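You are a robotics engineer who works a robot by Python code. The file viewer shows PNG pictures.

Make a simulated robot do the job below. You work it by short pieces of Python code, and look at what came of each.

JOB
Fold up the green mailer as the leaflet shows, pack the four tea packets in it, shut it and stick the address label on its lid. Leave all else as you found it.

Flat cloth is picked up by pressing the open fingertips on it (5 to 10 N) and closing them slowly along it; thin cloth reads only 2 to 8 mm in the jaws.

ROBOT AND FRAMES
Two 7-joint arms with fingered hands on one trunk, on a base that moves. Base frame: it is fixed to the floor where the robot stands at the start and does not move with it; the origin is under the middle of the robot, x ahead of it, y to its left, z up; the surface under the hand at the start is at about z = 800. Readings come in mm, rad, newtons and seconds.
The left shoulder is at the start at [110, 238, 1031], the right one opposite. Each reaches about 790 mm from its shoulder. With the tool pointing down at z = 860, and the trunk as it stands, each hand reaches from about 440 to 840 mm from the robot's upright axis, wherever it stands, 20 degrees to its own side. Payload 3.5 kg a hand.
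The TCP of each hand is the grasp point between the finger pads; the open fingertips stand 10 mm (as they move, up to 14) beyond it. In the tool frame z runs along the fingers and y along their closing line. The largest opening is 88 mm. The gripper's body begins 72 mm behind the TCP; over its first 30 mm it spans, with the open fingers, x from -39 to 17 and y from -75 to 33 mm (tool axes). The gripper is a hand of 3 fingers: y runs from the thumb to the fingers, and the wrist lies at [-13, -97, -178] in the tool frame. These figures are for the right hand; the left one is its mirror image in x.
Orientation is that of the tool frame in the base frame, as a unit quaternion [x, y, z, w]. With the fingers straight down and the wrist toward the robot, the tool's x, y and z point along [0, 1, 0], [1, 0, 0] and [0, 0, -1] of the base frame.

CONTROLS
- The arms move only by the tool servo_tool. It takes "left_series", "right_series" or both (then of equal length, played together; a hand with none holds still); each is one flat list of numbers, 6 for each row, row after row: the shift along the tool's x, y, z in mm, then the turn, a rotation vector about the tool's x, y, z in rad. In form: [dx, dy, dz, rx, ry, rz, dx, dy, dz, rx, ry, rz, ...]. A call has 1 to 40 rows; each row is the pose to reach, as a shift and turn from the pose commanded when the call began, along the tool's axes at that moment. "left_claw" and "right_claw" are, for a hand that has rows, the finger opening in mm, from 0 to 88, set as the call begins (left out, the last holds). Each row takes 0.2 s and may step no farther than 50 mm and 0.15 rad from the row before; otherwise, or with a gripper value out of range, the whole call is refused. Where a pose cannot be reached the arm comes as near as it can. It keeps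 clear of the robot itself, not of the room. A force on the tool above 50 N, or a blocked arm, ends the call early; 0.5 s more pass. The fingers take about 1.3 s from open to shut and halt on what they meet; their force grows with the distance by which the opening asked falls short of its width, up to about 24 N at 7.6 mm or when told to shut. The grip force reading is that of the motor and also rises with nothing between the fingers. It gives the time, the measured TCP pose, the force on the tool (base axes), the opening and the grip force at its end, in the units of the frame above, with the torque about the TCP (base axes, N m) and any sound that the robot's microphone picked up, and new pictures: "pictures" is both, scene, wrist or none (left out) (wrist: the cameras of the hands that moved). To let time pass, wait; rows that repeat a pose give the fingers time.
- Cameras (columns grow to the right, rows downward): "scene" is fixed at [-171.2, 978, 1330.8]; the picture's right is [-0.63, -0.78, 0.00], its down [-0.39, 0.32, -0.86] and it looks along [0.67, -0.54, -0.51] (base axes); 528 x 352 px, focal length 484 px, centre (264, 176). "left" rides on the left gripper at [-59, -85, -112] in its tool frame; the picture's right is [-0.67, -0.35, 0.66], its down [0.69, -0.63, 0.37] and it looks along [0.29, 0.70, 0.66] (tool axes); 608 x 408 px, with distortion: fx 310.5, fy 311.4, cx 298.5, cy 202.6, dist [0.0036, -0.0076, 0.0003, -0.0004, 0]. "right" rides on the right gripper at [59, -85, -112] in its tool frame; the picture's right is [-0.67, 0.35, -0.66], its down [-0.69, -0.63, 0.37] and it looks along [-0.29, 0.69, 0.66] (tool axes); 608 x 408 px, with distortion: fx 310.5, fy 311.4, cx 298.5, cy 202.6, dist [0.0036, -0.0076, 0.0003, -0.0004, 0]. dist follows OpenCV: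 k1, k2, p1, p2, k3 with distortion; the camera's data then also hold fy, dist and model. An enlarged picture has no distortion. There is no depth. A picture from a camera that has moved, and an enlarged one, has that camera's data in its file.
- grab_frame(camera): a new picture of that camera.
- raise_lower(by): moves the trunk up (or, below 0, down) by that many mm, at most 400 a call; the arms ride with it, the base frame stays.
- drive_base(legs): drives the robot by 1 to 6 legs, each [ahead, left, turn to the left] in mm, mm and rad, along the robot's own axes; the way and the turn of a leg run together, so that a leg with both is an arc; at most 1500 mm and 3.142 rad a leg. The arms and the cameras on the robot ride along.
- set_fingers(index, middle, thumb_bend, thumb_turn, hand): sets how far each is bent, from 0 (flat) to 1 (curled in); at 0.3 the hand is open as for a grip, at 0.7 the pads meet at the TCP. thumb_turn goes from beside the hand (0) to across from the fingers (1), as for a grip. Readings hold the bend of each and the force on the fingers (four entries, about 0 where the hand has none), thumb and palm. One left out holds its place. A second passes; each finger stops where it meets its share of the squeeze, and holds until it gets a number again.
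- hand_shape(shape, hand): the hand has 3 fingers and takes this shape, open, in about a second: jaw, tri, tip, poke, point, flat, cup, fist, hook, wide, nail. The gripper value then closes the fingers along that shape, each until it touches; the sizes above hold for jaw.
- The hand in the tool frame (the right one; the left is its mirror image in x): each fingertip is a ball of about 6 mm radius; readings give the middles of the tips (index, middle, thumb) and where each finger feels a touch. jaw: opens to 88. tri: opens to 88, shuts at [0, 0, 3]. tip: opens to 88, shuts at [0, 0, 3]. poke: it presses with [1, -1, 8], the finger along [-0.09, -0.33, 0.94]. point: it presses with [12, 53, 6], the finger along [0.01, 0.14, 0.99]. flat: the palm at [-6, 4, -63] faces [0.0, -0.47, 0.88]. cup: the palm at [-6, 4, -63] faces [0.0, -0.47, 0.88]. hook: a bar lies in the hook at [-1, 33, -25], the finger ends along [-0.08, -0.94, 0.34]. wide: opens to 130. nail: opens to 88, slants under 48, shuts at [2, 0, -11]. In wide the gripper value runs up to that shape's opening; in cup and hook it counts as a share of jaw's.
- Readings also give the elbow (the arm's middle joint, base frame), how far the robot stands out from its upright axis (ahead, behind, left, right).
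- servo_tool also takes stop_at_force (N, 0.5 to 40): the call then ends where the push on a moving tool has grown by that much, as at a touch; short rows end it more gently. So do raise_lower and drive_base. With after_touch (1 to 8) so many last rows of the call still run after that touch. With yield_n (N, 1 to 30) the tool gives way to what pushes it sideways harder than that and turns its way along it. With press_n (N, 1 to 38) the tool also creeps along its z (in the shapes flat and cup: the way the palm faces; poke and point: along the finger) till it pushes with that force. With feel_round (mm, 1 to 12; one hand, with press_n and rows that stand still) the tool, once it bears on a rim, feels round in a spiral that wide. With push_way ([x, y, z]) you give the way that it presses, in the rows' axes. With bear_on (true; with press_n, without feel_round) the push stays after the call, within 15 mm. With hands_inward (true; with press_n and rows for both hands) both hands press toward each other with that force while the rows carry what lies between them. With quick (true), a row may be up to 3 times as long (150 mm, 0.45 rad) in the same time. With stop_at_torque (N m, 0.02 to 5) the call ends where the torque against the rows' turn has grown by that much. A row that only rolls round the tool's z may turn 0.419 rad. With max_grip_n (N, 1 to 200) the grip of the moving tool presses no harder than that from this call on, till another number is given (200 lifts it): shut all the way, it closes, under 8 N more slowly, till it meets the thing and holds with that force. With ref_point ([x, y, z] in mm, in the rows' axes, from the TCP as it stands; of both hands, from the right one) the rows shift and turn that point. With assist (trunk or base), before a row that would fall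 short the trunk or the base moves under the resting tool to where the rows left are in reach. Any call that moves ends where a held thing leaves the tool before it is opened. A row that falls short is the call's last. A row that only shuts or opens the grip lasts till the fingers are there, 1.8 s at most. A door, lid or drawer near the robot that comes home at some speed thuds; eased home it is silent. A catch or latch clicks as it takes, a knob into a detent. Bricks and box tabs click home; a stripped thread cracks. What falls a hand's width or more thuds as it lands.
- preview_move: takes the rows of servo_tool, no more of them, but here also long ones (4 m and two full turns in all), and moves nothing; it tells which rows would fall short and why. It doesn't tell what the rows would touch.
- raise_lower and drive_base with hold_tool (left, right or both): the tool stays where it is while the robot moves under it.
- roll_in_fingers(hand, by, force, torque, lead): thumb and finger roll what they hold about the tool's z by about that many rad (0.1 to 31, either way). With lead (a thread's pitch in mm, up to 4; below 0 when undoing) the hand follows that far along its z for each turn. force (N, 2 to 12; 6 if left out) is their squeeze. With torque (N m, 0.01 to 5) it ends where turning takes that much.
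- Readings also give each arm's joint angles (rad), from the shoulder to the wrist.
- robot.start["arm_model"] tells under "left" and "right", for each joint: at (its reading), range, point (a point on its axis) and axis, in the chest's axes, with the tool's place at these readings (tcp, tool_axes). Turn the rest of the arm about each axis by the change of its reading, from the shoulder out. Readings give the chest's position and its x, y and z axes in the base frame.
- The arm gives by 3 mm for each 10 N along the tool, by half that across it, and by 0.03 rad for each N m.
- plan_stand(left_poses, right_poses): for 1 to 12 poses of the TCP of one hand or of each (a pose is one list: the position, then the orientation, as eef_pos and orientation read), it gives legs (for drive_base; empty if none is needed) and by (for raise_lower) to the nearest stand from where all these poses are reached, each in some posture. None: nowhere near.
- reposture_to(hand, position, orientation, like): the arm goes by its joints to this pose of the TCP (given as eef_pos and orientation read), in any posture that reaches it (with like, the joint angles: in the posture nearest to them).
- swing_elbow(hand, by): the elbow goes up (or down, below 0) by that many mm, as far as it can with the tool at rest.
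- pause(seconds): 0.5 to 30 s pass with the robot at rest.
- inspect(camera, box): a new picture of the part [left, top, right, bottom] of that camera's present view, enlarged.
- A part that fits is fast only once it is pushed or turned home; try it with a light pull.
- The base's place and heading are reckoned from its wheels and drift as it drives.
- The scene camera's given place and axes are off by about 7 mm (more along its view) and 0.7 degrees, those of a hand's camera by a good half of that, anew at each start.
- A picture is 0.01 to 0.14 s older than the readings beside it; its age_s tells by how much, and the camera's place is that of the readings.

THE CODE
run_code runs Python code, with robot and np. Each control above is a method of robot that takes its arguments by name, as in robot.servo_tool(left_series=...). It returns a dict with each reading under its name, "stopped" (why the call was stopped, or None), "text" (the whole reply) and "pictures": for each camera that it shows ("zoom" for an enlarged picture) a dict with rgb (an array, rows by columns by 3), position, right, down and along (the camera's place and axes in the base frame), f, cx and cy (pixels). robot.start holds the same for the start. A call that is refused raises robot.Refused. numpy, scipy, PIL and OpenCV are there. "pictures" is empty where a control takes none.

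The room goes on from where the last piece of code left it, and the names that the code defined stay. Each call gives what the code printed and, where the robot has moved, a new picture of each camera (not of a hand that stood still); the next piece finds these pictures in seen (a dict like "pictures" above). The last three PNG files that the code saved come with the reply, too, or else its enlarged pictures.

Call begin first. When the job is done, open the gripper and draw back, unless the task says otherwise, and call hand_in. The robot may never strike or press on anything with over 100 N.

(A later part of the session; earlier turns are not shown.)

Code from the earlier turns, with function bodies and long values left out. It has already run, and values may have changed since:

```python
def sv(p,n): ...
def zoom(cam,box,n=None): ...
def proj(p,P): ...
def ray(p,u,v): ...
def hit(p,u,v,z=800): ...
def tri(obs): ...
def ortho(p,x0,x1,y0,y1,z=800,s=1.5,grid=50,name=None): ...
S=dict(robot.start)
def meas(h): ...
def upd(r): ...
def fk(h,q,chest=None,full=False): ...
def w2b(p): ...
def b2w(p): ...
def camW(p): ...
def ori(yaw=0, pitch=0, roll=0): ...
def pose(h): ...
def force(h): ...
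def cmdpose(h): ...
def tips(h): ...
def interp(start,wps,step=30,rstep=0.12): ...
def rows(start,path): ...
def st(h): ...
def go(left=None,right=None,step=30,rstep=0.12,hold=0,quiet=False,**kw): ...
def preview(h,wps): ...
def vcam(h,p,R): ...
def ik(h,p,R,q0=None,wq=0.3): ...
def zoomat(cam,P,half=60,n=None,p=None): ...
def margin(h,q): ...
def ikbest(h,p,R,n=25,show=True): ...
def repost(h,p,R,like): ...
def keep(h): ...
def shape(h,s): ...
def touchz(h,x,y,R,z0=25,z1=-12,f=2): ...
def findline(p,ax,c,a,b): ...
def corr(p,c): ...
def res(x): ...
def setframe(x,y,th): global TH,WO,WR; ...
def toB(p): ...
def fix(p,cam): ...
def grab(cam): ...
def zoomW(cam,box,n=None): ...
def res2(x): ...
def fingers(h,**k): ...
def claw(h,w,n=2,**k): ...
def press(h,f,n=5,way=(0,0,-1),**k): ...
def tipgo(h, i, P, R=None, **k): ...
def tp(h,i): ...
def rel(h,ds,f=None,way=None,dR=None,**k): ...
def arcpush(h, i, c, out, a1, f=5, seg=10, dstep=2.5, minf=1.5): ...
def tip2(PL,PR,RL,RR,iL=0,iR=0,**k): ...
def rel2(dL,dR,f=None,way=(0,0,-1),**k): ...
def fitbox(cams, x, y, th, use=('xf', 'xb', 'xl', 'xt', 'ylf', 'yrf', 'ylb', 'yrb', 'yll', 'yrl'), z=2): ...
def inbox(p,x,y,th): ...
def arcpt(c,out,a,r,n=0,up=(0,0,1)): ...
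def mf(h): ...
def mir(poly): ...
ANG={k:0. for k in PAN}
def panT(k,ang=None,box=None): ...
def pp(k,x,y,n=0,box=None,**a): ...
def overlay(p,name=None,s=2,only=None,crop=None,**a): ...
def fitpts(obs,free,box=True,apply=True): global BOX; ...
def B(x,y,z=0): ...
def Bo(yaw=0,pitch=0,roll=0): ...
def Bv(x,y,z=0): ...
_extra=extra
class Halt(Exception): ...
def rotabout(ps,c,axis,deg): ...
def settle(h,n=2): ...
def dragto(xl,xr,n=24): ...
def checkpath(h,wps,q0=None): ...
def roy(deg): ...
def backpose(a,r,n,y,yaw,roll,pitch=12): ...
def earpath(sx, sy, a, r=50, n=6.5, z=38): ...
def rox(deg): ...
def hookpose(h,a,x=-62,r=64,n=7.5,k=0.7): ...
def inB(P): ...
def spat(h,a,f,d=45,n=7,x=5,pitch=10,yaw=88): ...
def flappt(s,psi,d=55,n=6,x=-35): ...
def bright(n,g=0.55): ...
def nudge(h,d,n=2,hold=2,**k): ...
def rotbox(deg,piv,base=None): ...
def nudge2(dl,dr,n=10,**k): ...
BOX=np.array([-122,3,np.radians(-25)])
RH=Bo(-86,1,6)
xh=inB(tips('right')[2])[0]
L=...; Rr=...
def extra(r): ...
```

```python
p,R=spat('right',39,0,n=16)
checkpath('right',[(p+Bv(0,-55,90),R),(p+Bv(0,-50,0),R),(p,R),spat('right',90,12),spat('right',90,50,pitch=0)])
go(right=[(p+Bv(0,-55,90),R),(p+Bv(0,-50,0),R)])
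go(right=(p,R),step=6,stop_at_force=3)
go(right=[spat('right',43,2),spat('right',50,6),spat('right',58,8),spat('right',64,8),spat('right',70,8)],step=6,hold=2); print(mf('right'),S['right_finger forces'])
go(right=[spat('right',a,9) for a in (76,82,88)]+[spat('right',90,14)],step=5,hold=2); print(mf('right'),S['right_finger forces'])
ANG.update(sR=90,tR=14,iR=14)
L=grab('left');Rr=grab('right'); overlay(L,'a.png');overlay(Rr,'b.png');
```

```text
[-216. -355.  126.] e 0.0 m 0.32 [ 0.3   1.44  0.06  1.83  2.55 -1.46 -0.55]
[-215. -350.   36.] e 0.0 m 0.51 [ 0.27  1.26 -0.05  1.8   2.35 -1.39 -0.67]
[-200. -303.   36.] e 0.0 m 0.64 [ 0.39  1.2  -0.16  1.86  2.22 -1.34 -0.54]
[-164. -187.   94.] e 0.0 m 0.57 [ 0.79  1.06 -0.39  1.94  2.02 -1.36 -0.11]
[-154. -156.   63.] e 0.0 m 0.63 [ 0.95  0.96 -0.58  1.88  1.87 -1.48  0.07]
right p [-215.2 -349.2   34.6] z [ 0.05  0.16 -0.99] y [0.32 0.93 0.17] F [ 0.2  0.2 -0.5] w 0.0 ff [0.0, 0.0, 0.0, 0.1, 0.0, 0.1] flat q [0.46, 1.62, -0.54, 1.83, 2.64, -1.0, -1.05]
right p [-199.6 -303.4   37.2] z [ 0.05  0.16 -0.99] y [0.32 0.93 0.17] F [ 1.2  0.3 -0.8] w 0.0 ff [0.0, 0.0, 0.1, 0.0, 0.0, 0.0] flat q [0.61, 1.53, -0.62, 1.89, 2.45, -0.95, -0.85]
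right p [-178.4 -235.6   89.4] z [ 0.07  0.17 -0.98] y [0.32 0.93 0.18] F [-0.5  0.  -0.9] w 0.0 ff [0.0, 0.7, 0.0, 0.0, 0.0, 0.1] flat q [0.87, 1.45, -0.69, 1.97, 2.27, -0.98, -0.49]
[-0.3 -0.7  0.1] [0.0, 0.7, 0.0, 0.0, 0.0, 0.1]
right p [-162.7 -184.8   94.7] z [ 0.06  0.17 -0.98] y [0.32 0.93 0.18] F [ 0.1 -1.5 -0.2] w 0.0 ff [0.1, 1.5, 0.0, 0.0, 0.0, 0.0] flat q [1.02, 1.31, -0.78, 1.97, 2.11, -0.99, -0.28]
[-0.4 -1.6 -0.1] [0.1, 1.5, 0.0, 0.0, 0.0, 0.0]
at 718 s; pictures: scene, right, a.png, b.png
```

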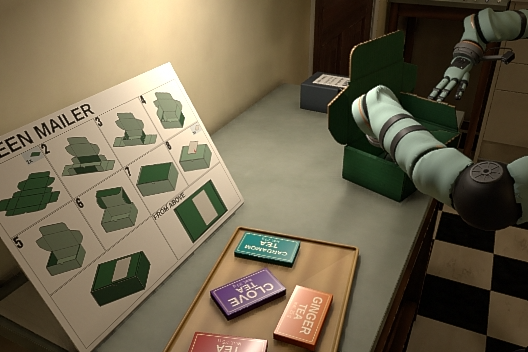

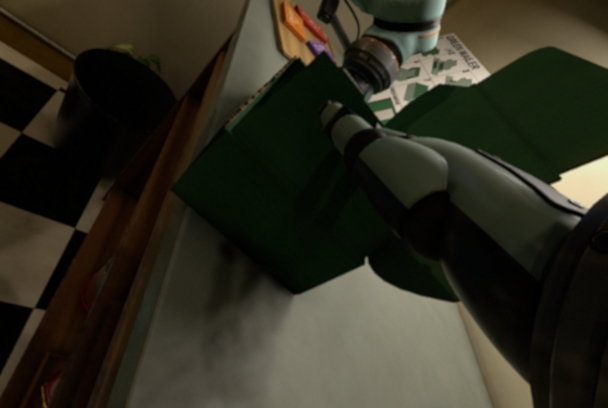

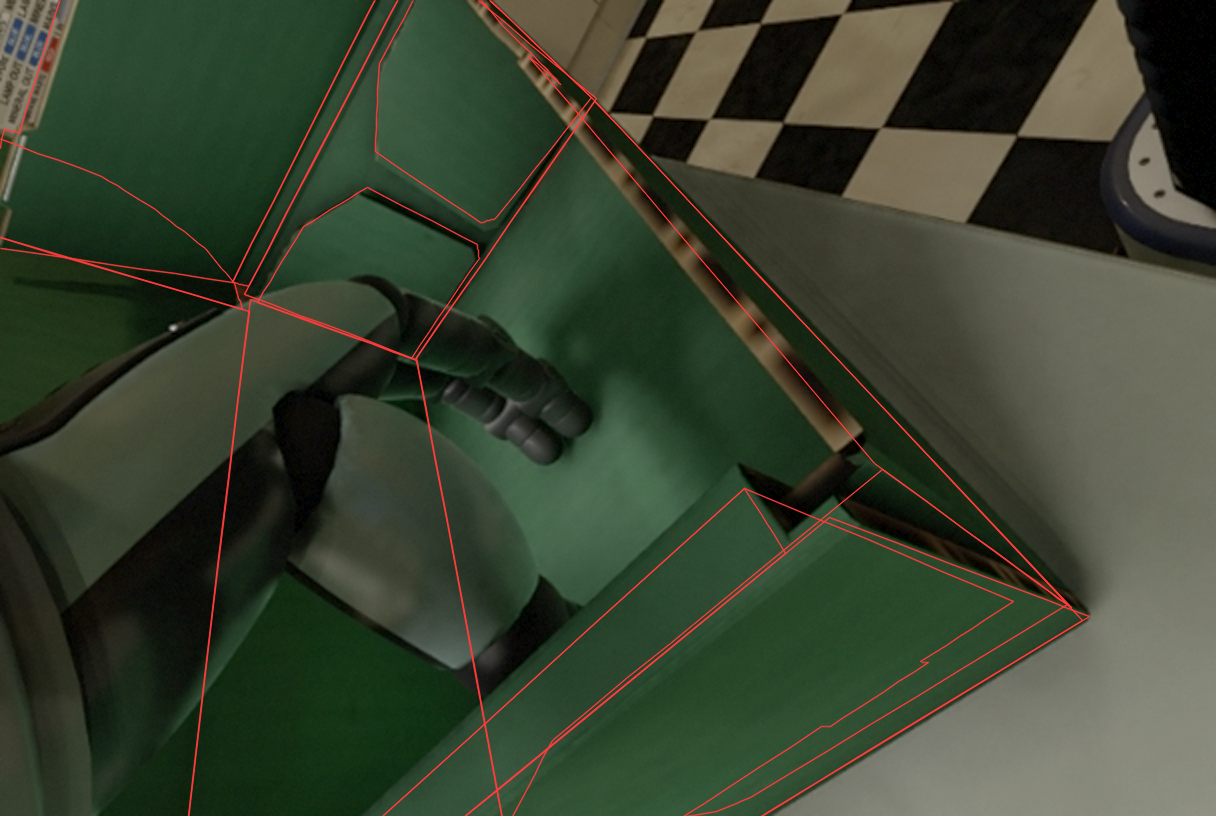

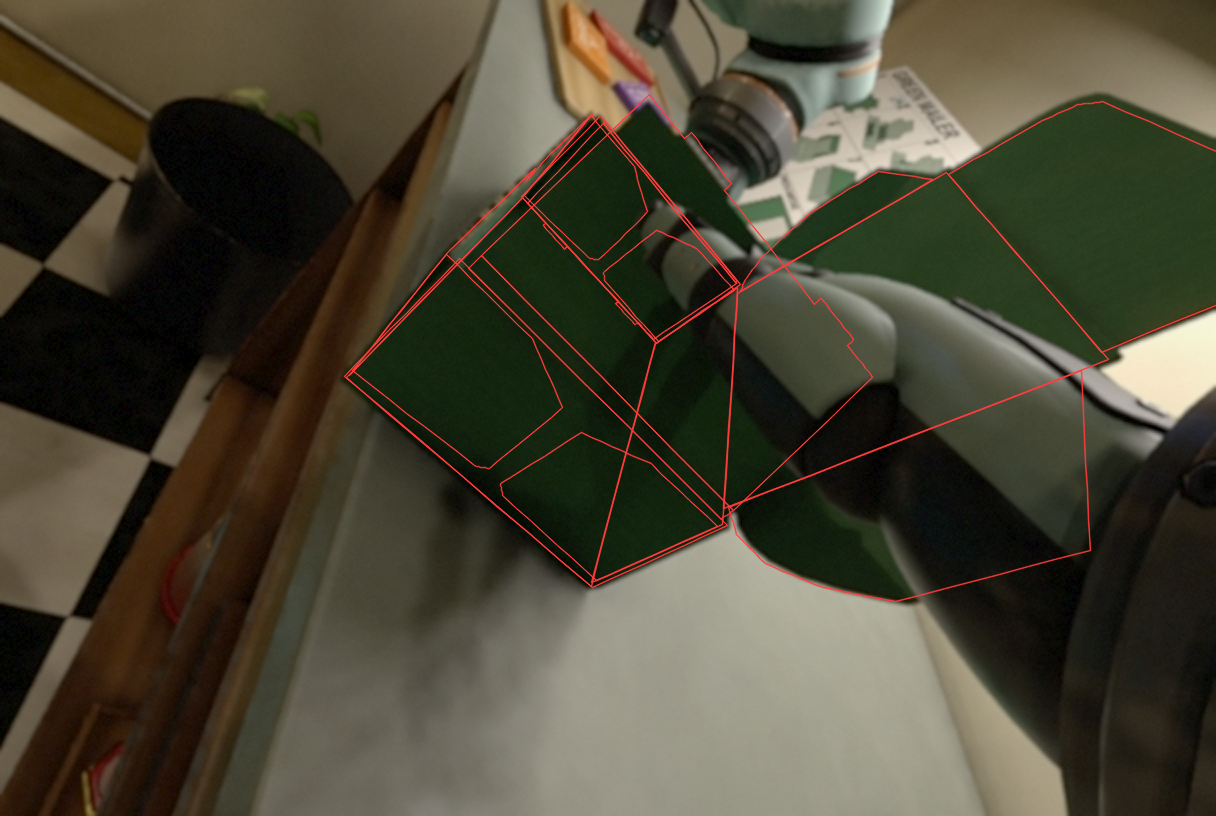

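```python
go(right=[spat('right',90,f,pitch=10-(f-14)/3) for f in (19,24,29,34,38,42,46,50)],step=5,hold=2); print(mf('right'),S['right_finger forces'])
overlay(grab('left'),'a.png',tR=49,iR=49)
upd(robot.pause(seconds=12)); print(S['right_finger forces'])
go(right=[spat('right',90,40,pitch=2),spat('right',88,30,pitch=5),spat('right',78,24),spat('right',66,20),spat('right',56,16,n=15)],step=8); print(S['right_finger forces'])
p,R=pose('right'); go(right=(p+Bv(0,-35,35),Bo(88,15,0)))
ANG.update(sR=64,tR=22,iR=22)
L=grab('left');Rr=grab('right'); overlay(L,'b.png');overlay(Rr,'c.png');
```

```text
right p [-154.6 -155.    66. ] z [-0.01 -0.04 -1.  ] y [ 0.33  0.94 -0.04] F [ 0.7 -0.3  1.8] w 0.0 ff [0.1, 1.9, 0.0, 0.0, 0.0, 0.0] flat q [1.23, 1.17, -0.99, 1.92, 1.93, -1.15, 0.01]
[0.5 0.2 2.1] [0.1, 1.9, 0.0, 0.0, 0.0, 0.0]
[0.1, 0.9, 0.0, 0.0, 0.1, 0.0]
right p [-183.9 -258.1   82. ] z [ 0.05  0.16 -0.99] y [0.33 0.93 0.17] F [ 0.1 -0.  -0.3] w 0.0 ff [0.0, 0.0, 0.0, 0.0, 0.0, 0.1] flat q [0.81, 1.5, -0.67, 1.96, 2.34, -0.98, -0.58]
[0.0, 0.0, 0.0, 0.0, 0.0, 0.1]
right p [-194.5 -290.5  116.6] z [ 0.08  0.24 -0.97] y [0.32 0.91 0.26] F [-0.4  0.6  0. ] w 0.0 ff [0.0, 0.0, 0.0, 0.0, 0.1, 0.1] flat q [0.65, 1.63, -0.51, 1.93, 2.64, -1.0, -0.8]
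at 738 s; pictures: scene, right, a.png, b.png, c.png
```

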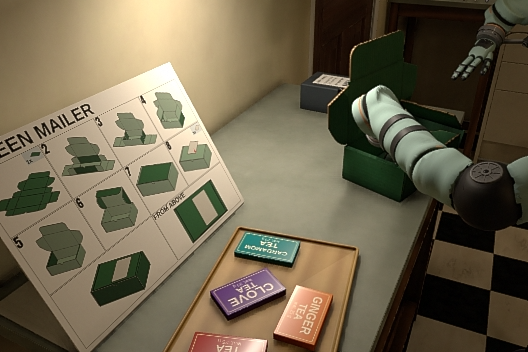

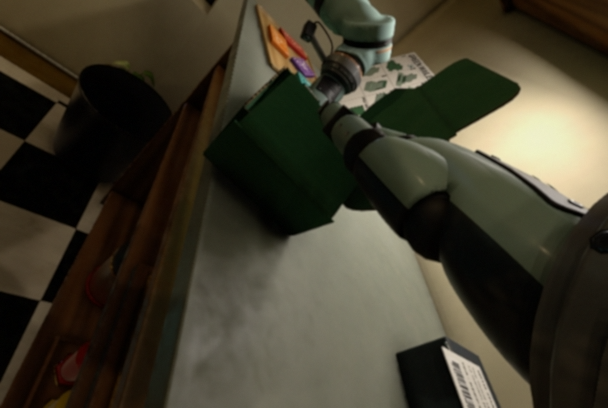

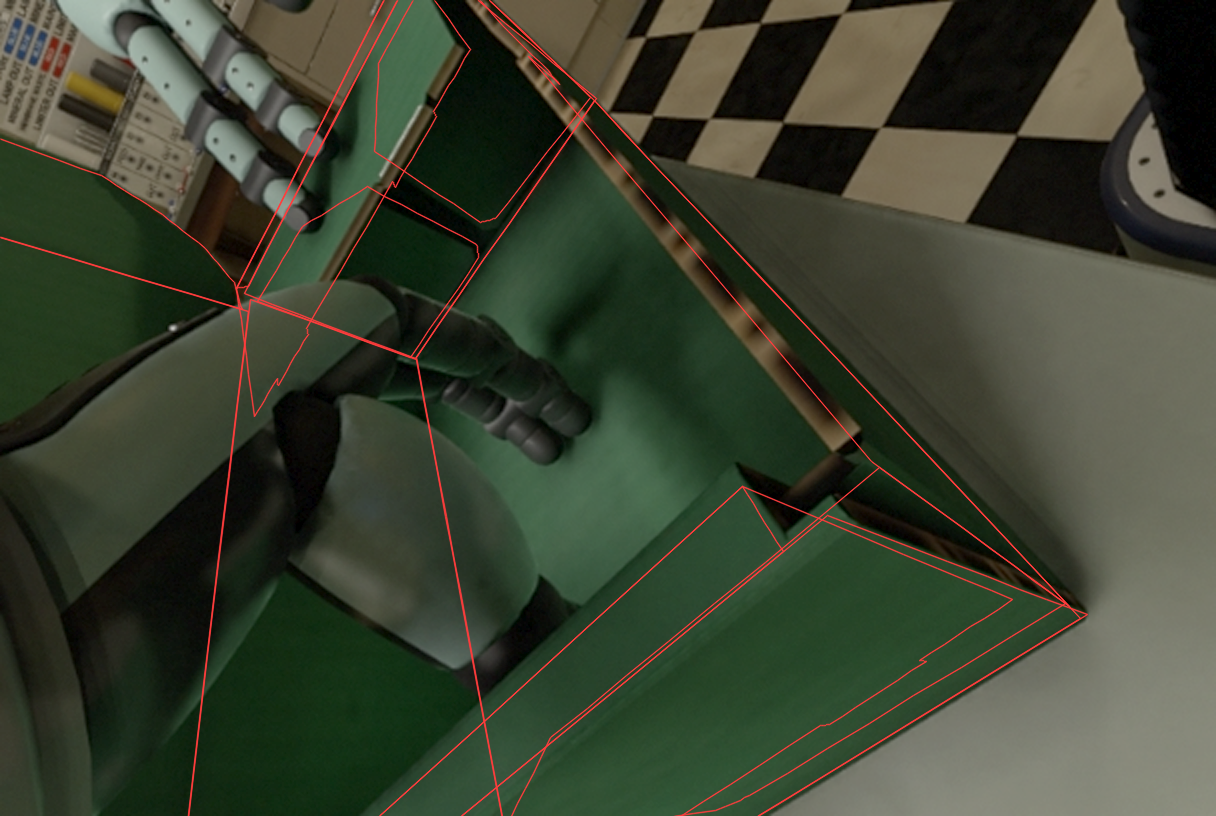

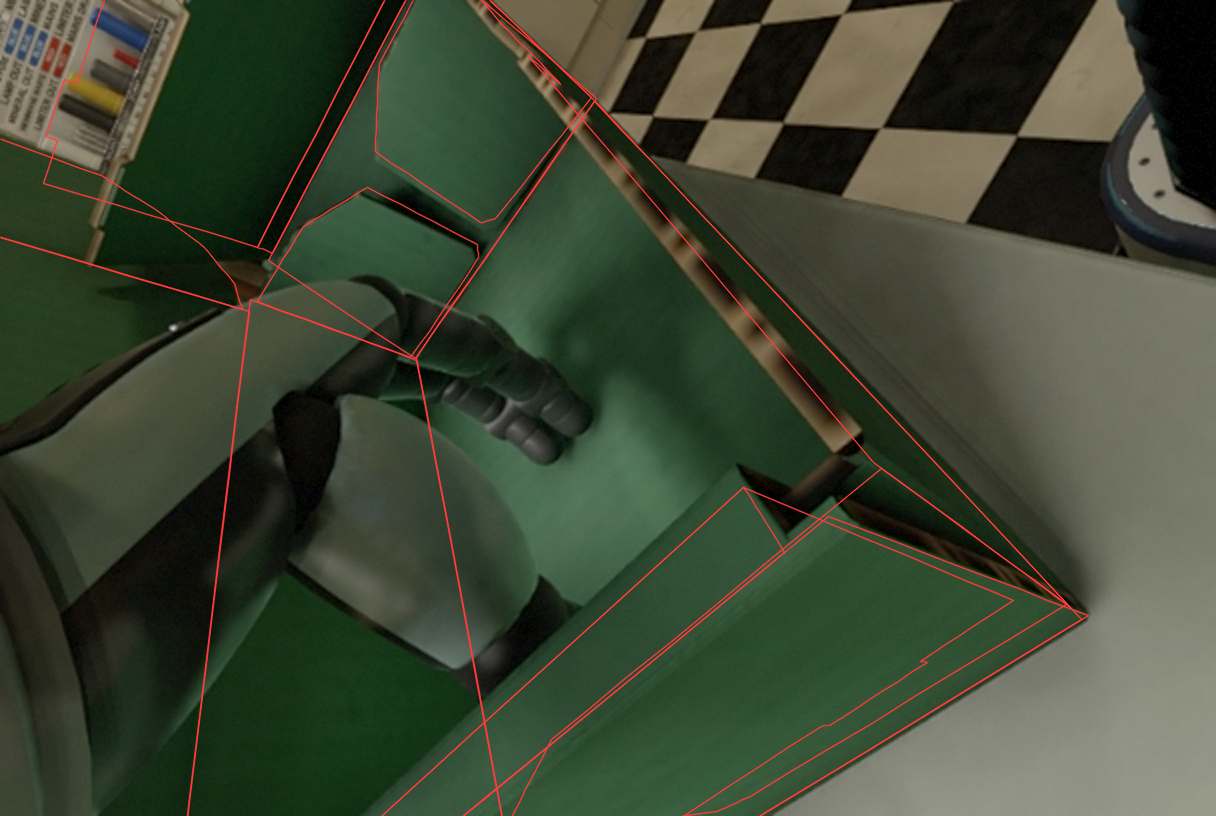

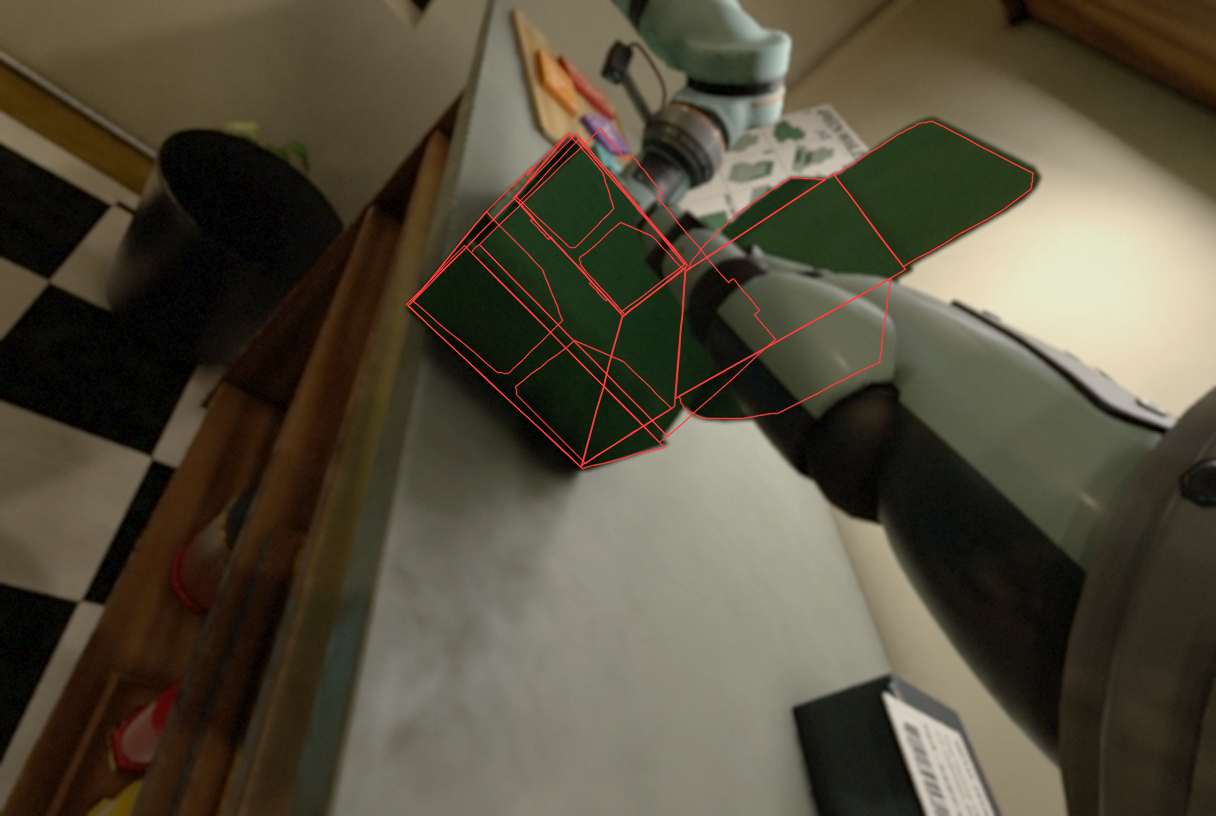

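```python
for f in (33,36,39,42): print(f,np.round((proj(L,pp('iR',64,-265,tR=f,iR=f))+.25)*2))
def pinch(a,f,d=45,rt=52,x=-8,nT=7.5,nF=7,pmax=45):
    an={'sR':a,'tR':f,'iR':f}
    T=inB(pp('sR',x,-(112+rt),-nT,**an)); F=inB(pp('iR',x,-(193+d),-nF,**an))
    v=F-T; pit=np.degrees(np.arctan2(v[2],v[1])); w=np.linalg.norm(v)-12
    R=Bo(90,pit,0); mid=B(*(T+F)/2)
    return (mid-R[:,2]*3,R),w,pit,T,F
for a,f,rt in [(64,37,50),(75,40,50),(90,42,50),(90,50,48),(90,60,42),(90,70,36),(90,78,33),(90,90,31)]:
    ps,w,pit,T,F=pinch(a,f,rt=rt); print(a,f,'w %.1f pitch %.1f'%(w,pit),np.round(T),np.round(F)); checkpath('right',[ps])
```

```text
33 [ 72. 236.]
36 [ 87. 252.]
39 [105. 268.]
42 [125. 283.]
64 37 w 59.7 pitch 69.0 [  -8. -141.   43.] [  -8. -115.  110.]
[-149. -136.   77.] e 0.0 m 0.02 [ 0.46  0.66 -0.28  1.61  2.84 -1.07 -1.4 ]
75 40 w 58.2 pitch 54.1 [  -8. -132.   47.] [ -8. -91. 104.]
[-144. -120.   78.] e 0.0 m 0.23 [ 0.58  0.86 -0.45  1.73  2.63 -0.81 -1.25]
90 42 w 57.1 pitch 36.5 [  -8. -120.   51.] [ -8. -64.  92.]
[-137. -100.   74.] e 0.0 m 0.58 [ 0.85  1.03 -0.74  1.82  2.29 -0.64 -0.85]
90 50 w 52.9 pitch 27.5 [  -8. -120.   49.] [ -8. -62.  79.]
[-137.  -99.   67.] e 0.0 m 0.68 [ 0.96  1.05 -0.82  1.83  2.08 -0.7  -0.58]
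90 60 w 46.5 pitch 19.5 [  -8. -120.   43.] [ -8. -64.  63.]
[-137. -100.   56.] e 0.0 m 0.68 [ 1.02  1.03 -0.85  1.83  1.94 -0.82 -0.36]
90 70 w 36.7 pitch 13.1 [  -8. -120.   37.] [ -8. -72.  48.]
[-138. -103.   45.] e 0.0 m 0.69 [ 1.05  1.   -0.87  1.82  1.87 -0.94 -0.23]
90 78 w 26.4 pitch 7.5 [  -8. -120.   34.] [ -8. -81.  39.]
[-140. -107.   39.] e 0.0 m 0.70 [ 1.1   0.99 -0.9   1.81  1.84 -1.04 -0.13]
90 90 w 8.5 pitch -2.8 [  -8. -120.   32.] [ -8. -99.  31.]
[-142. -115.   34.] e 0.0 m 0.73 [ 1.19  0.96 -0.96  1.79  1.83 -1.23  0.03]
at 738 s; pictures: none, as the robot has not moved
```

```python
ANG.update(tR=36.5,iR=36.5)
shape('right','jaw'); claw('right',60)
def fpose(a,f,pit,w,nF=7,d=45,x=-8):
    F=pp('iR',x,-(193+d),-nF,sR=a,tR=f,iR=f); R=Bo(90,pit,0); return (F-R@np.array([0,w/2+6,3]),R)
checkpath('right',[fpose(64,37,42,60,nF=25),fpose(64,37,42,60),fpose(75,40,42,60)])
go(right=[fpose(64,37,42,60,nF=30)])
go(right=[fpose(64,37,42,60,nF=8),fpose(69,38.5,42,60),fpose(75,40,42,60),fpose(82,41,40,60)],step=5,hold=1); print(S['right_finger forces'])
for a,f,rt in [(90,42,50),(90,50,48),(90,56,45),(90,62,41),(90,68,37),(90,74,35)]:
    ps,w,pit,T,F=pinch(a,f,rt=rt); go(right=ps,step=4,rstep=0.05,hold=1,right_claw=float(w),quiet=True)
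    print(f,'w',round(w,1),S['right_gripper_width'],S['right_finger forces'],np.round(force('right'),1),np.round(inB(tips('right'))).tolist())
ANG.update(sR=90,tR=74,iR=74)
L=grab('left');Rr=grab('right'); overlay(L,'a.png');overlay(Rr,'b.png');
```

```text
right jaw [[5.4, 49.7, 2.4], [-9.5, 51.9, 2.9], [8.8, -43.1, 3.8]] [0.3, 0.29, 0.33, 0.9]
right w 59.3 [[4.9, 36.0, 4.4], [-8.4, 36.8, 3.3], [-0.1, -37.4, 2.2]] [0.1, 0.0, 0.0, 0.0, 0.1, 0.1]
[-156. -160.  101.] e 0.0 m 0.29 [ 0.65  1.13 -0.51  1.86  2.57 -0.77 -1.04]
[-152. -148.   88.] e 0.0 m 0.33 [ 0.66  1.09 -0.54  1.84  2.53 -0.75 -1.05]
[-145. -125.   82.] e 0.0 m 0.39 [ 0.72  1.04 -0.6   1.82  2.47 -0.7  -1.03]
right p [-158.5 -162.6  104.6] z [ 0.2   0.64 -0.74] y [0.22 0.7  0.67] F [-0.2 -0.   0. ] w 59.4 ff [0.1, 0.1, 0.1, 0.1, 0.0, 0.0] jaw q [0.6, 1.11, -0.43, 1.89, 2.53, -0.81, -0.97]
right p [-141.  -114.5   79.7] z [ 0.19  0.61 -0.77] y [0.23 0.73 0.64] F [-0.5 -0.8  0. ] w 59.5 ff [0.0, 0.4, 0.0, 0.0, 0.0, 0.1] jaw q [0.73, 1.01, -0.59, 1.84, 2.34, -0.71, -0.9]
[0.0, 0.4, 0.0, 0.0, 0.0, 0.1]
42 w 57.1 58.1 [0.7, 0.1, 0.0, 0.1, 3.2, 0.0] [-0.6 -2.2 -0.4] [[-13.0, -64.0, 89.0], [1.0, -64.0, 90.0], [-7.0, -119.0, 49.0]]
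50 w 52.9 48.0 [0.4, 0.4, 0.0, 0.1, 2.0, 0.0] [-1.  -1.4  0.6] [[-12.0, -68.0, 76.0], [1.0, -67.0, 78.0], [-7.0, -120.0, 50.0]]
56 w 49.3 50.5 [1.1, 0.1, 0.1, 0.0, 1.2, 0.1] [ 0.1 -0.9  1.4] [[-13.0, -64.0, 69.0], [0.0, -63.0, 71.0], [-10.0, -123.0, 46.0]]
62 w 44.8 44.3 [1.8, 0.8, 0.0, 0.0, 4.0, 0.0] [-1.3 -2.   3.7] [[-13.0, -68.0, 59.0], [0.0, -67.0, 59.0], [-9.0, -121.0, 42.0]]
68 w 39.0 38.5 [2.2, 0.7, 0.0, 0.1, 4.9, 0.0] [-2.1 -1.4  3.4] [[-12.0, -73.0, 50.0], [1.0, -72.0, 50.0], [-8.0, -122.0, 39.0]]
74 w 31.6 31.6 [2.5, 0.7, 0.0, 0.0, 6.8, 0.0] [-1.  -3.5  2.5] [[-13.0, -79.0, 44.0], [1.0, -79.0, 44.0], [-8.0, -120.0, 39.0]]
at 752 s; pictures: scene, right, a.png, b.png
```

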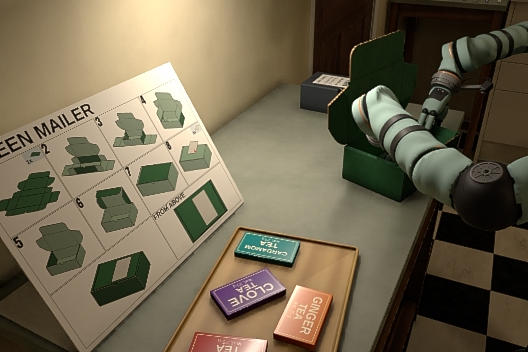

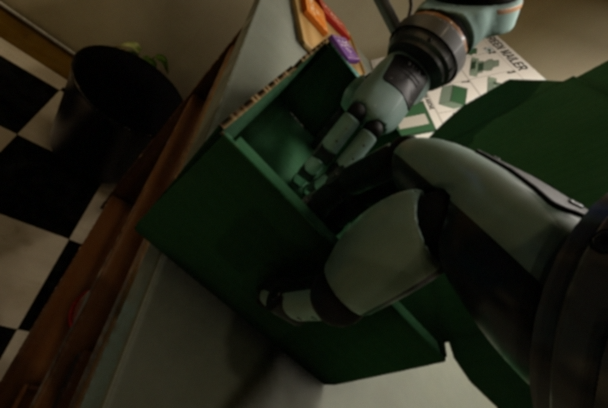

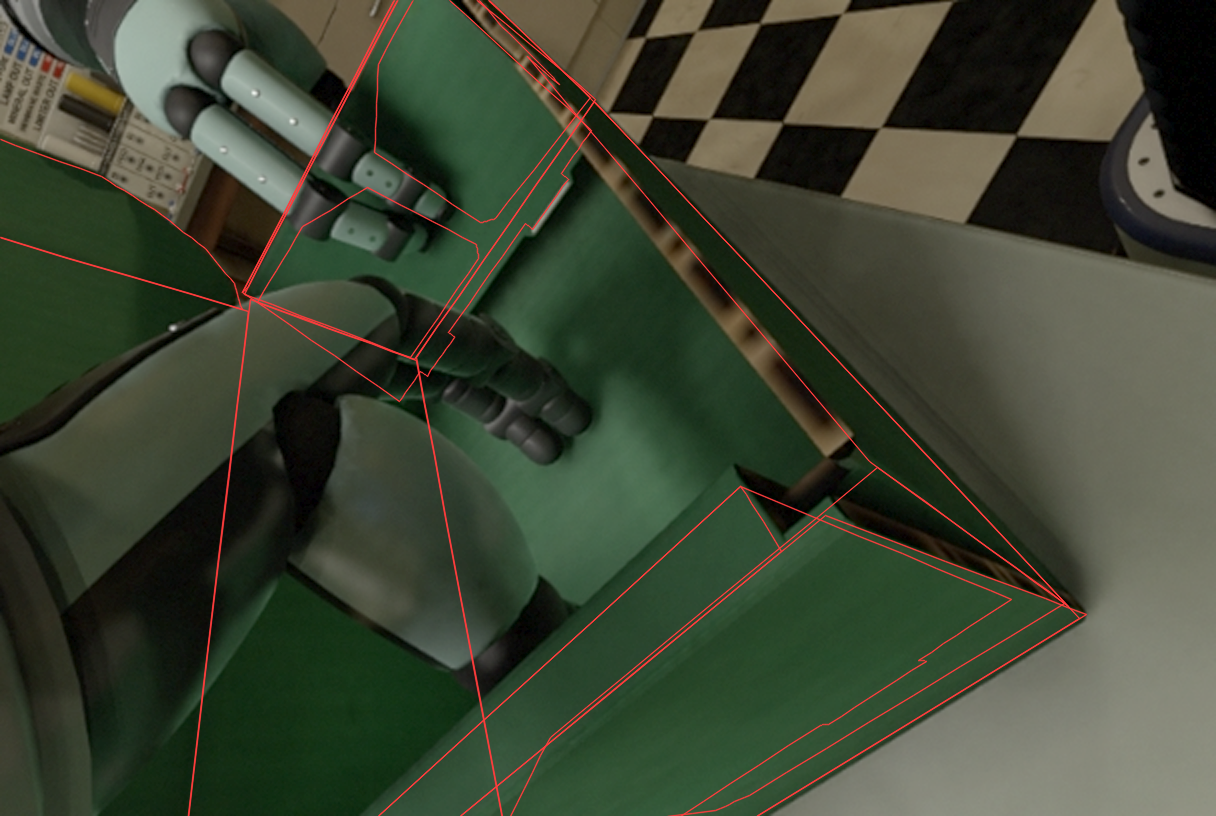

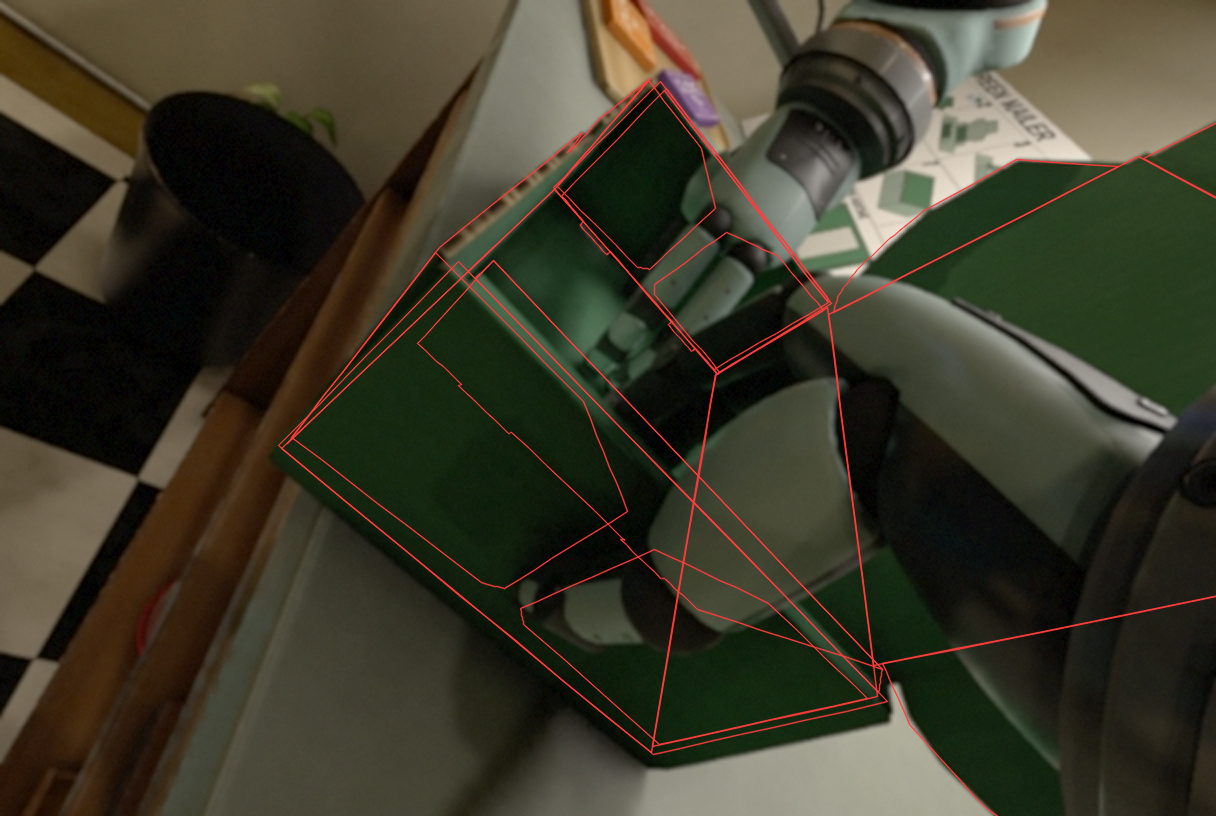

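```python
print(BOX, ANG)
st('right'); st('left')
p=grab('right'); overlay(p,'a.png')
p=grab('left'); overlay(p,'b.png')
```

```text
[-102.07235905  -13.31211023   -0.30163324] {'base': 0.0, 'front': np.float64(85.99290527429373), 'back': np.float64(89.12589235456961), 'lid': np.float64(-4.040078147377255), 'tuck': 0.0, 'efL': 90, 'ebL': 90, 'sL': 90, 'tL': 90, 'iL': 90, 'dL': 0.0, 'efR': 90, 'ebR': 91, 'sR': 90, 'tR': 74, 'iR': 74, 'dR': 0.0}
right p [-138.7 -104.6   44.2] z [ 0.05  0.16 -0.99] y [0.29 0.94 0.16] F [-1.  -3.5  2.5] w 31.6 ff [2.5, 0.7, 0.0, 0.0, 6.8, 0.0] jaw q [1.21, 1.07, -1.07, 1.84, 1.9, -0.86, -0.21]
left p [-94.3  32.3  12. ] z [ 0.1  -0.04 -0.99] y [-0.25 -0.97  0.01] F [-0.4  0.1 21. ] w 58.9 ff [5.6, 0.0, 0.0, 0.1, 15.0, 0.1] jaw q [1.25, 0.66, -0.92, 1.35, 2.09, -1.41, -0.68]
at 752 s; pictures: a.png, b.png
```

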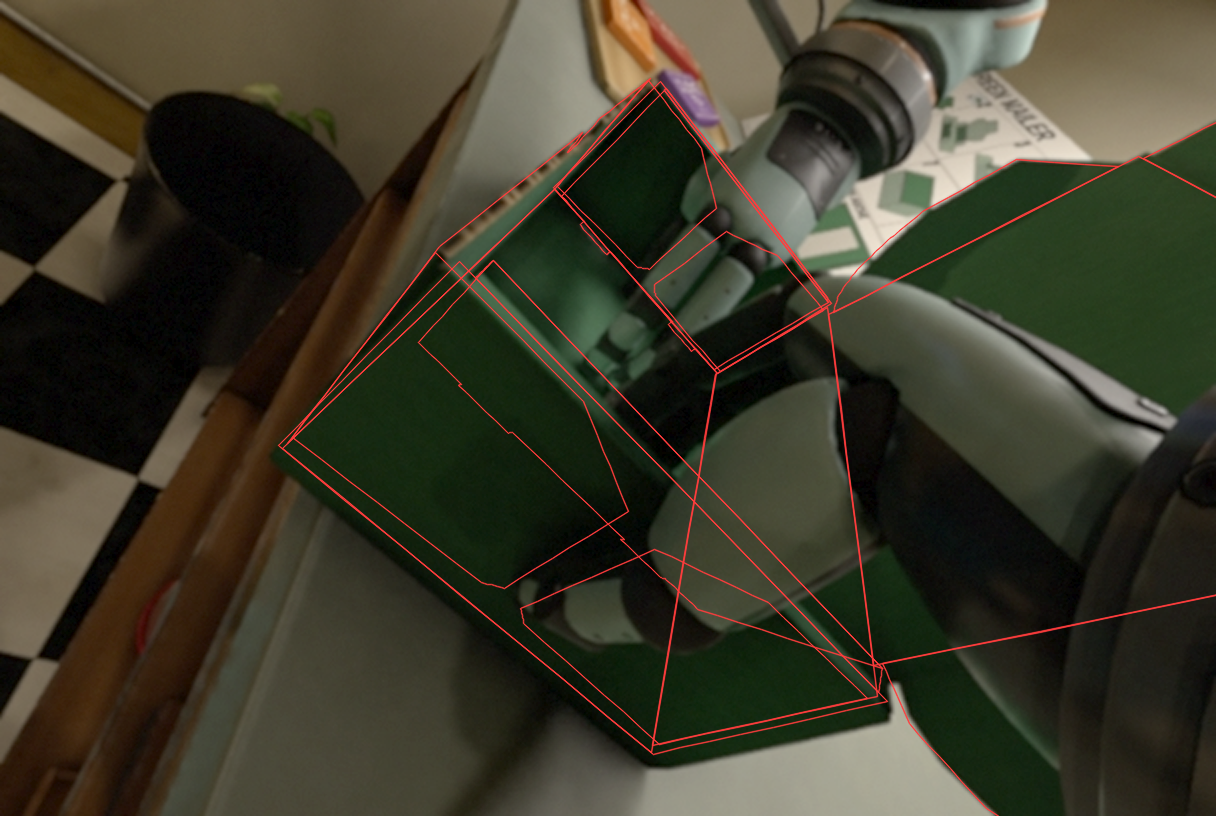

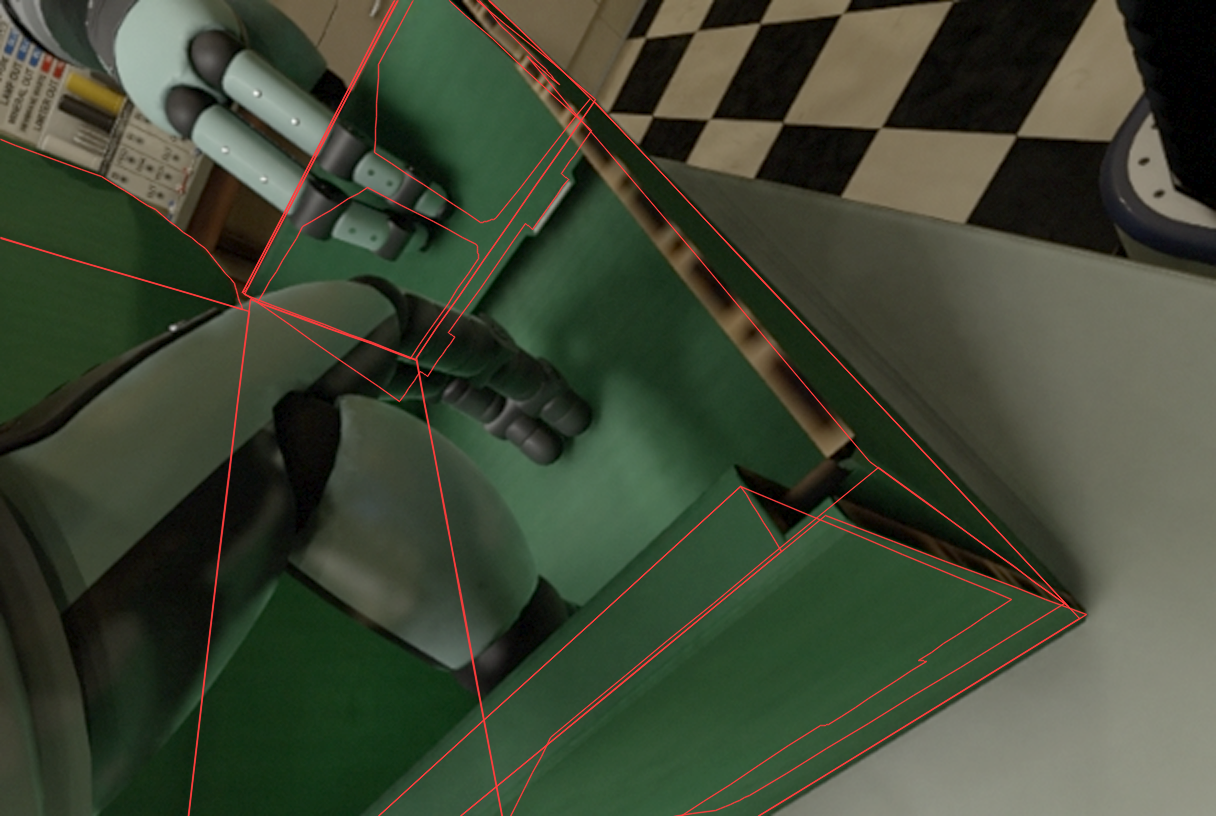

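```python
def pstep(f,rt,dy=-1.5,d=45,x=-8):
    (p,R),w,pit,T,F=pinch(90,f,d=d,rt=rt,x=x)
    p=p+Bv(0,dy,0)
    r=go(right=(p,R),step=2,hold=3,right_claw=float(max(w,0)),quiet=True)
    print('f',f,'w',round(w,1),S['right_gripper_width'],'pit',round(pit,1),'tips',np.round(inB(tips('right')),1).tolist(),'F',np.round(force('right'),1),S['right_finger forces'],'L',np.round(force('left'),1))
    return r
for f,rt in [(76.5,34),(79,33),(81.5,32)]:
    pstep(f,rt)
p=grab('left'); overlay(p,'b.png',tR=81.5,iR=81.5)
```

```text
f 76.5 w 28.4 30.5 pit 7.8 tips [[-14.0, -81.0, 40.1], [0.6, -80.4, 40.5], [-9.1, -122.6, 35.1]] F [ 1.4 -0.   1.1] [2.0, 0.5, 0.0, 0.0, 1.8, 0.0] L [-0.  -0.3 21.3]
f 79 w 25.0 24.5 pit 6.3 tips [[-10.9, -86.6, 38.7], [2.0, -86.2, 38.9], [-6.4, -122.0, 34.6]] F [-0.3  0.6  1.2] [0.9, 0.8, 0.0, 0.0, 0.7, 0.0] L [ 0.2 -1.1 21. ]
f 81.5 w 21.4 21.2 pit 5.0 tips [[-12.5, -88.1, 35.4], [0.7, -87.9, 35.1], [-8.2, -122.7, 32.9]] F [1.  1.4 2.3] [1.7, 0.8, 0.0, 0.1, 0.9, 0.0] L [-0.9 -1.3 20.1]
at 757 s; pictures: scene, right, b.png
```

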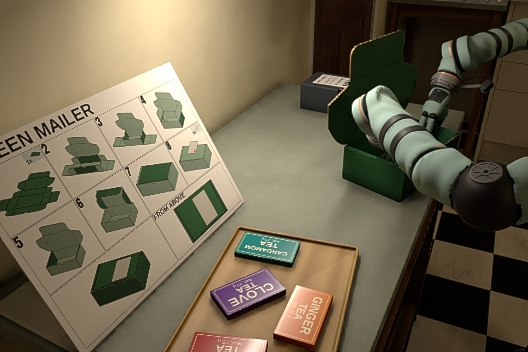

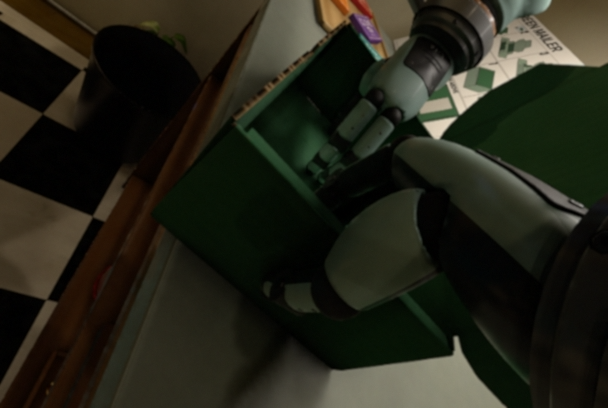

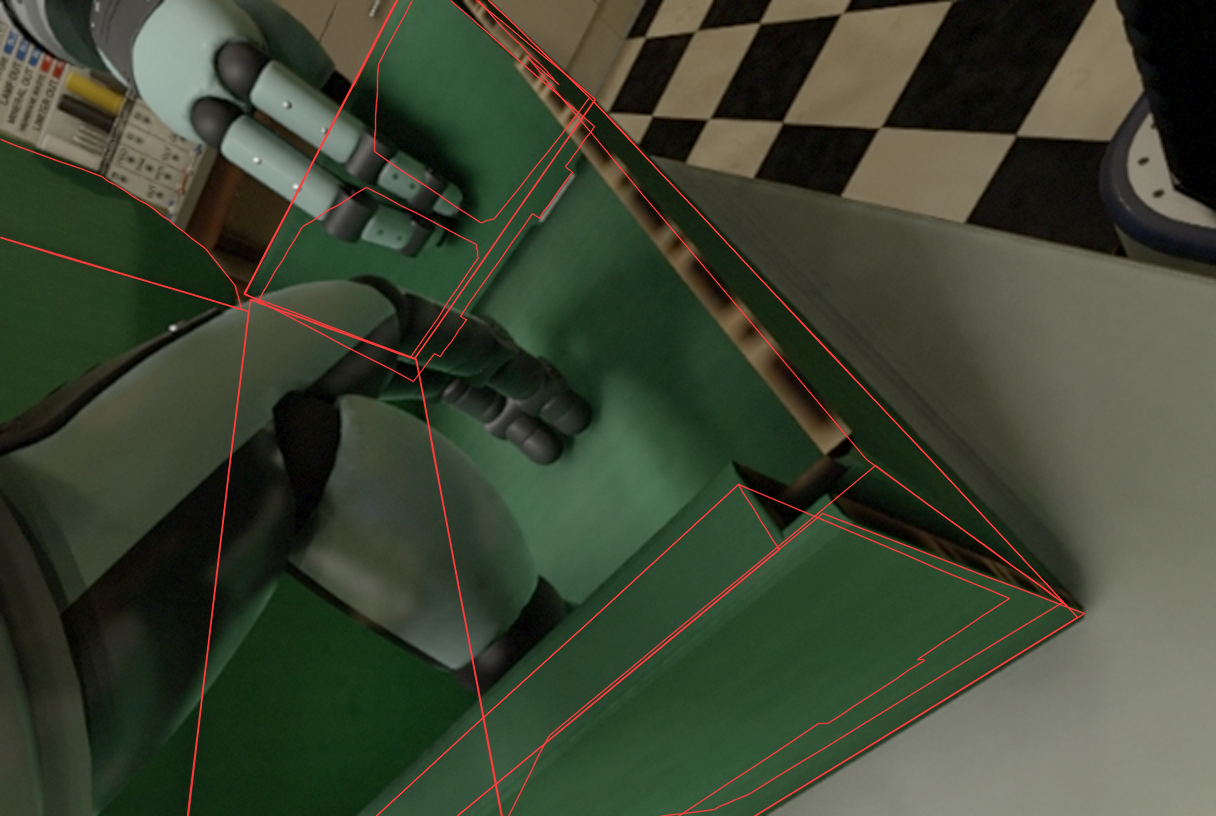

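```python
for f,rt in [(84,31),(86.5,31),(89,31)]:
    pstep(f,rt,dy=-2)
p=grab('left'); overlay(p,'b.png',tR=89,iR=89)
```

```text
f 84 w 17.7 19.6 pit 4.0 tips [[-12.3, -90.8, 34.8], [1.5, -89.9, 35.8], [-7.2, -120.4, 34.2]] F [1.5 3.6 2.2] [6.4, 3.9, 0.1, 0.1, 6.2, 0.1] L [-0.7 -0.4 20.2]
f 86.5 w 13.9 18.9 pit 1.2 tips [[-13.8, -92.5, 35.2], [-0.6, -92.7, 36.2], [-9.7, -122.3, 35.9]] F [3.6 8.2 3. ] [13.0, 8.0, 0.1, 0.1, 10.4, 0.0] L [-1.2 -1.8 21. ]
f 89 w 10.1 18.2 pit -1.6 tips [[-11.1, -94.1, 34.0], [0.3, -92.6, 35.2], [-9.2, -120.7, 36.3]] F [-0.5 12.6  8.2] [19.1, 13.1, 0.0, 0.0, 17.9, 0.0] L [ 0.  -3.  20.6]
at 761 s; pictures: scene, right, b.png
```

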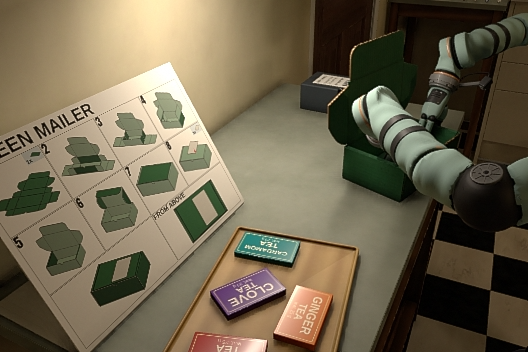

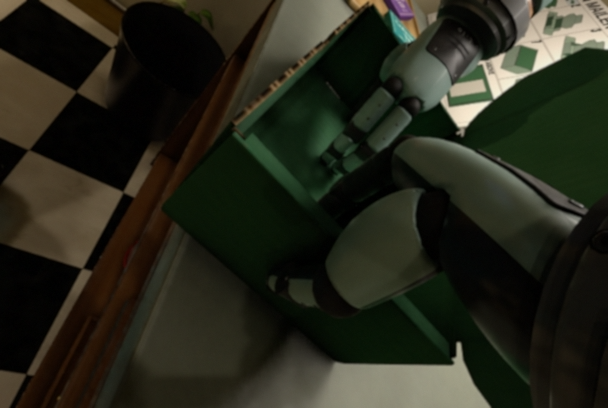

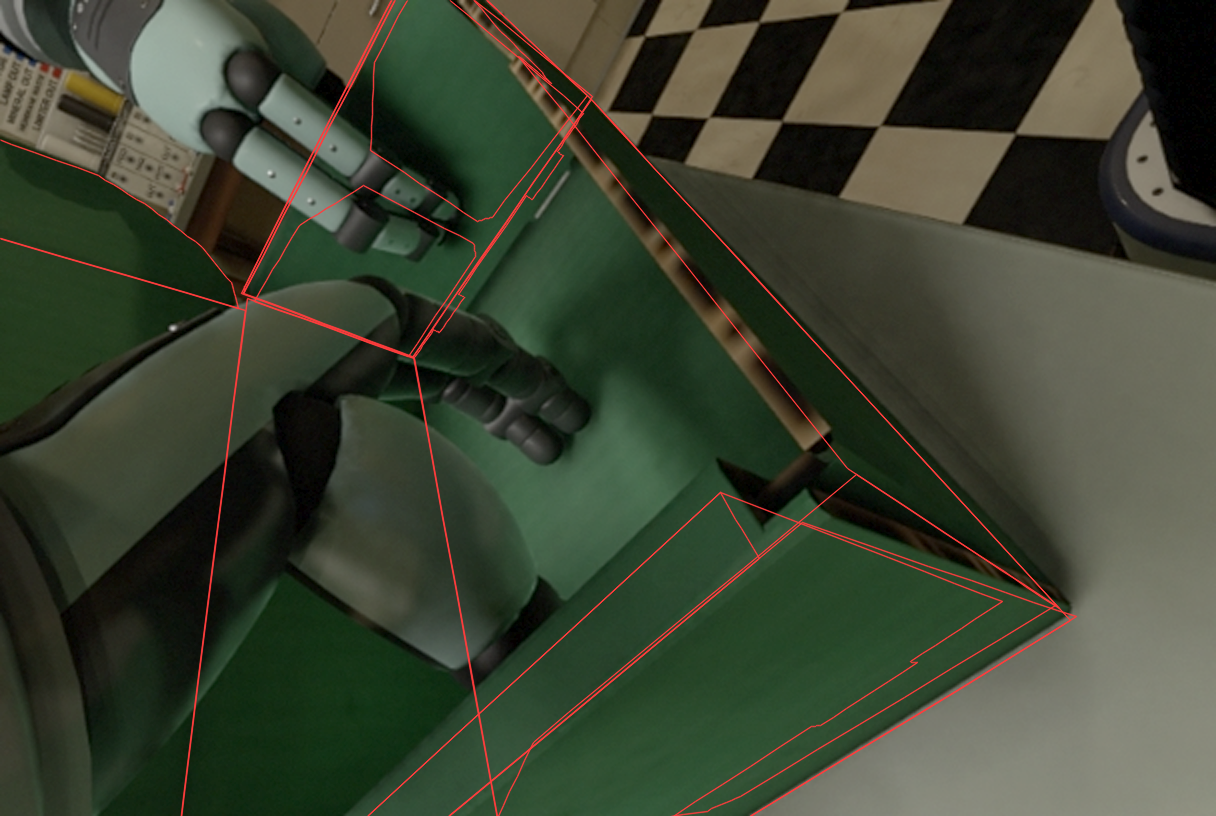

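```python
nudge('right',(0,1.0,2.5),2)
nudge('right',(0,0,2.0),2)
print(S['right_gripper_width'])
p=grab('left'); overlay(p,'b.png',tR=83,iR=83)
```

```text
right tips [[-10.3, -95.7, 34.5], [1.4, -95.2, 35.4], [-7.1, -121.8, 34.8]] F [-0.7  7.9  2.6] [15.9, 9.2, 0.0, 0.1, 16.9, 0.0] | other [3.3, 0.1]
right tips [[-11.6, -99.3, 35.2], [3.4, -97.7, 37.5], [-5.1, -123.0, 36.1]] F [2.6 5.4 0.5] [13.3, 7.7, 0.0, 0.0, 14.7, 0.0] | other [3.7, 0.0]
16.3
at 763 s; pictures: scene, right, b.png
```

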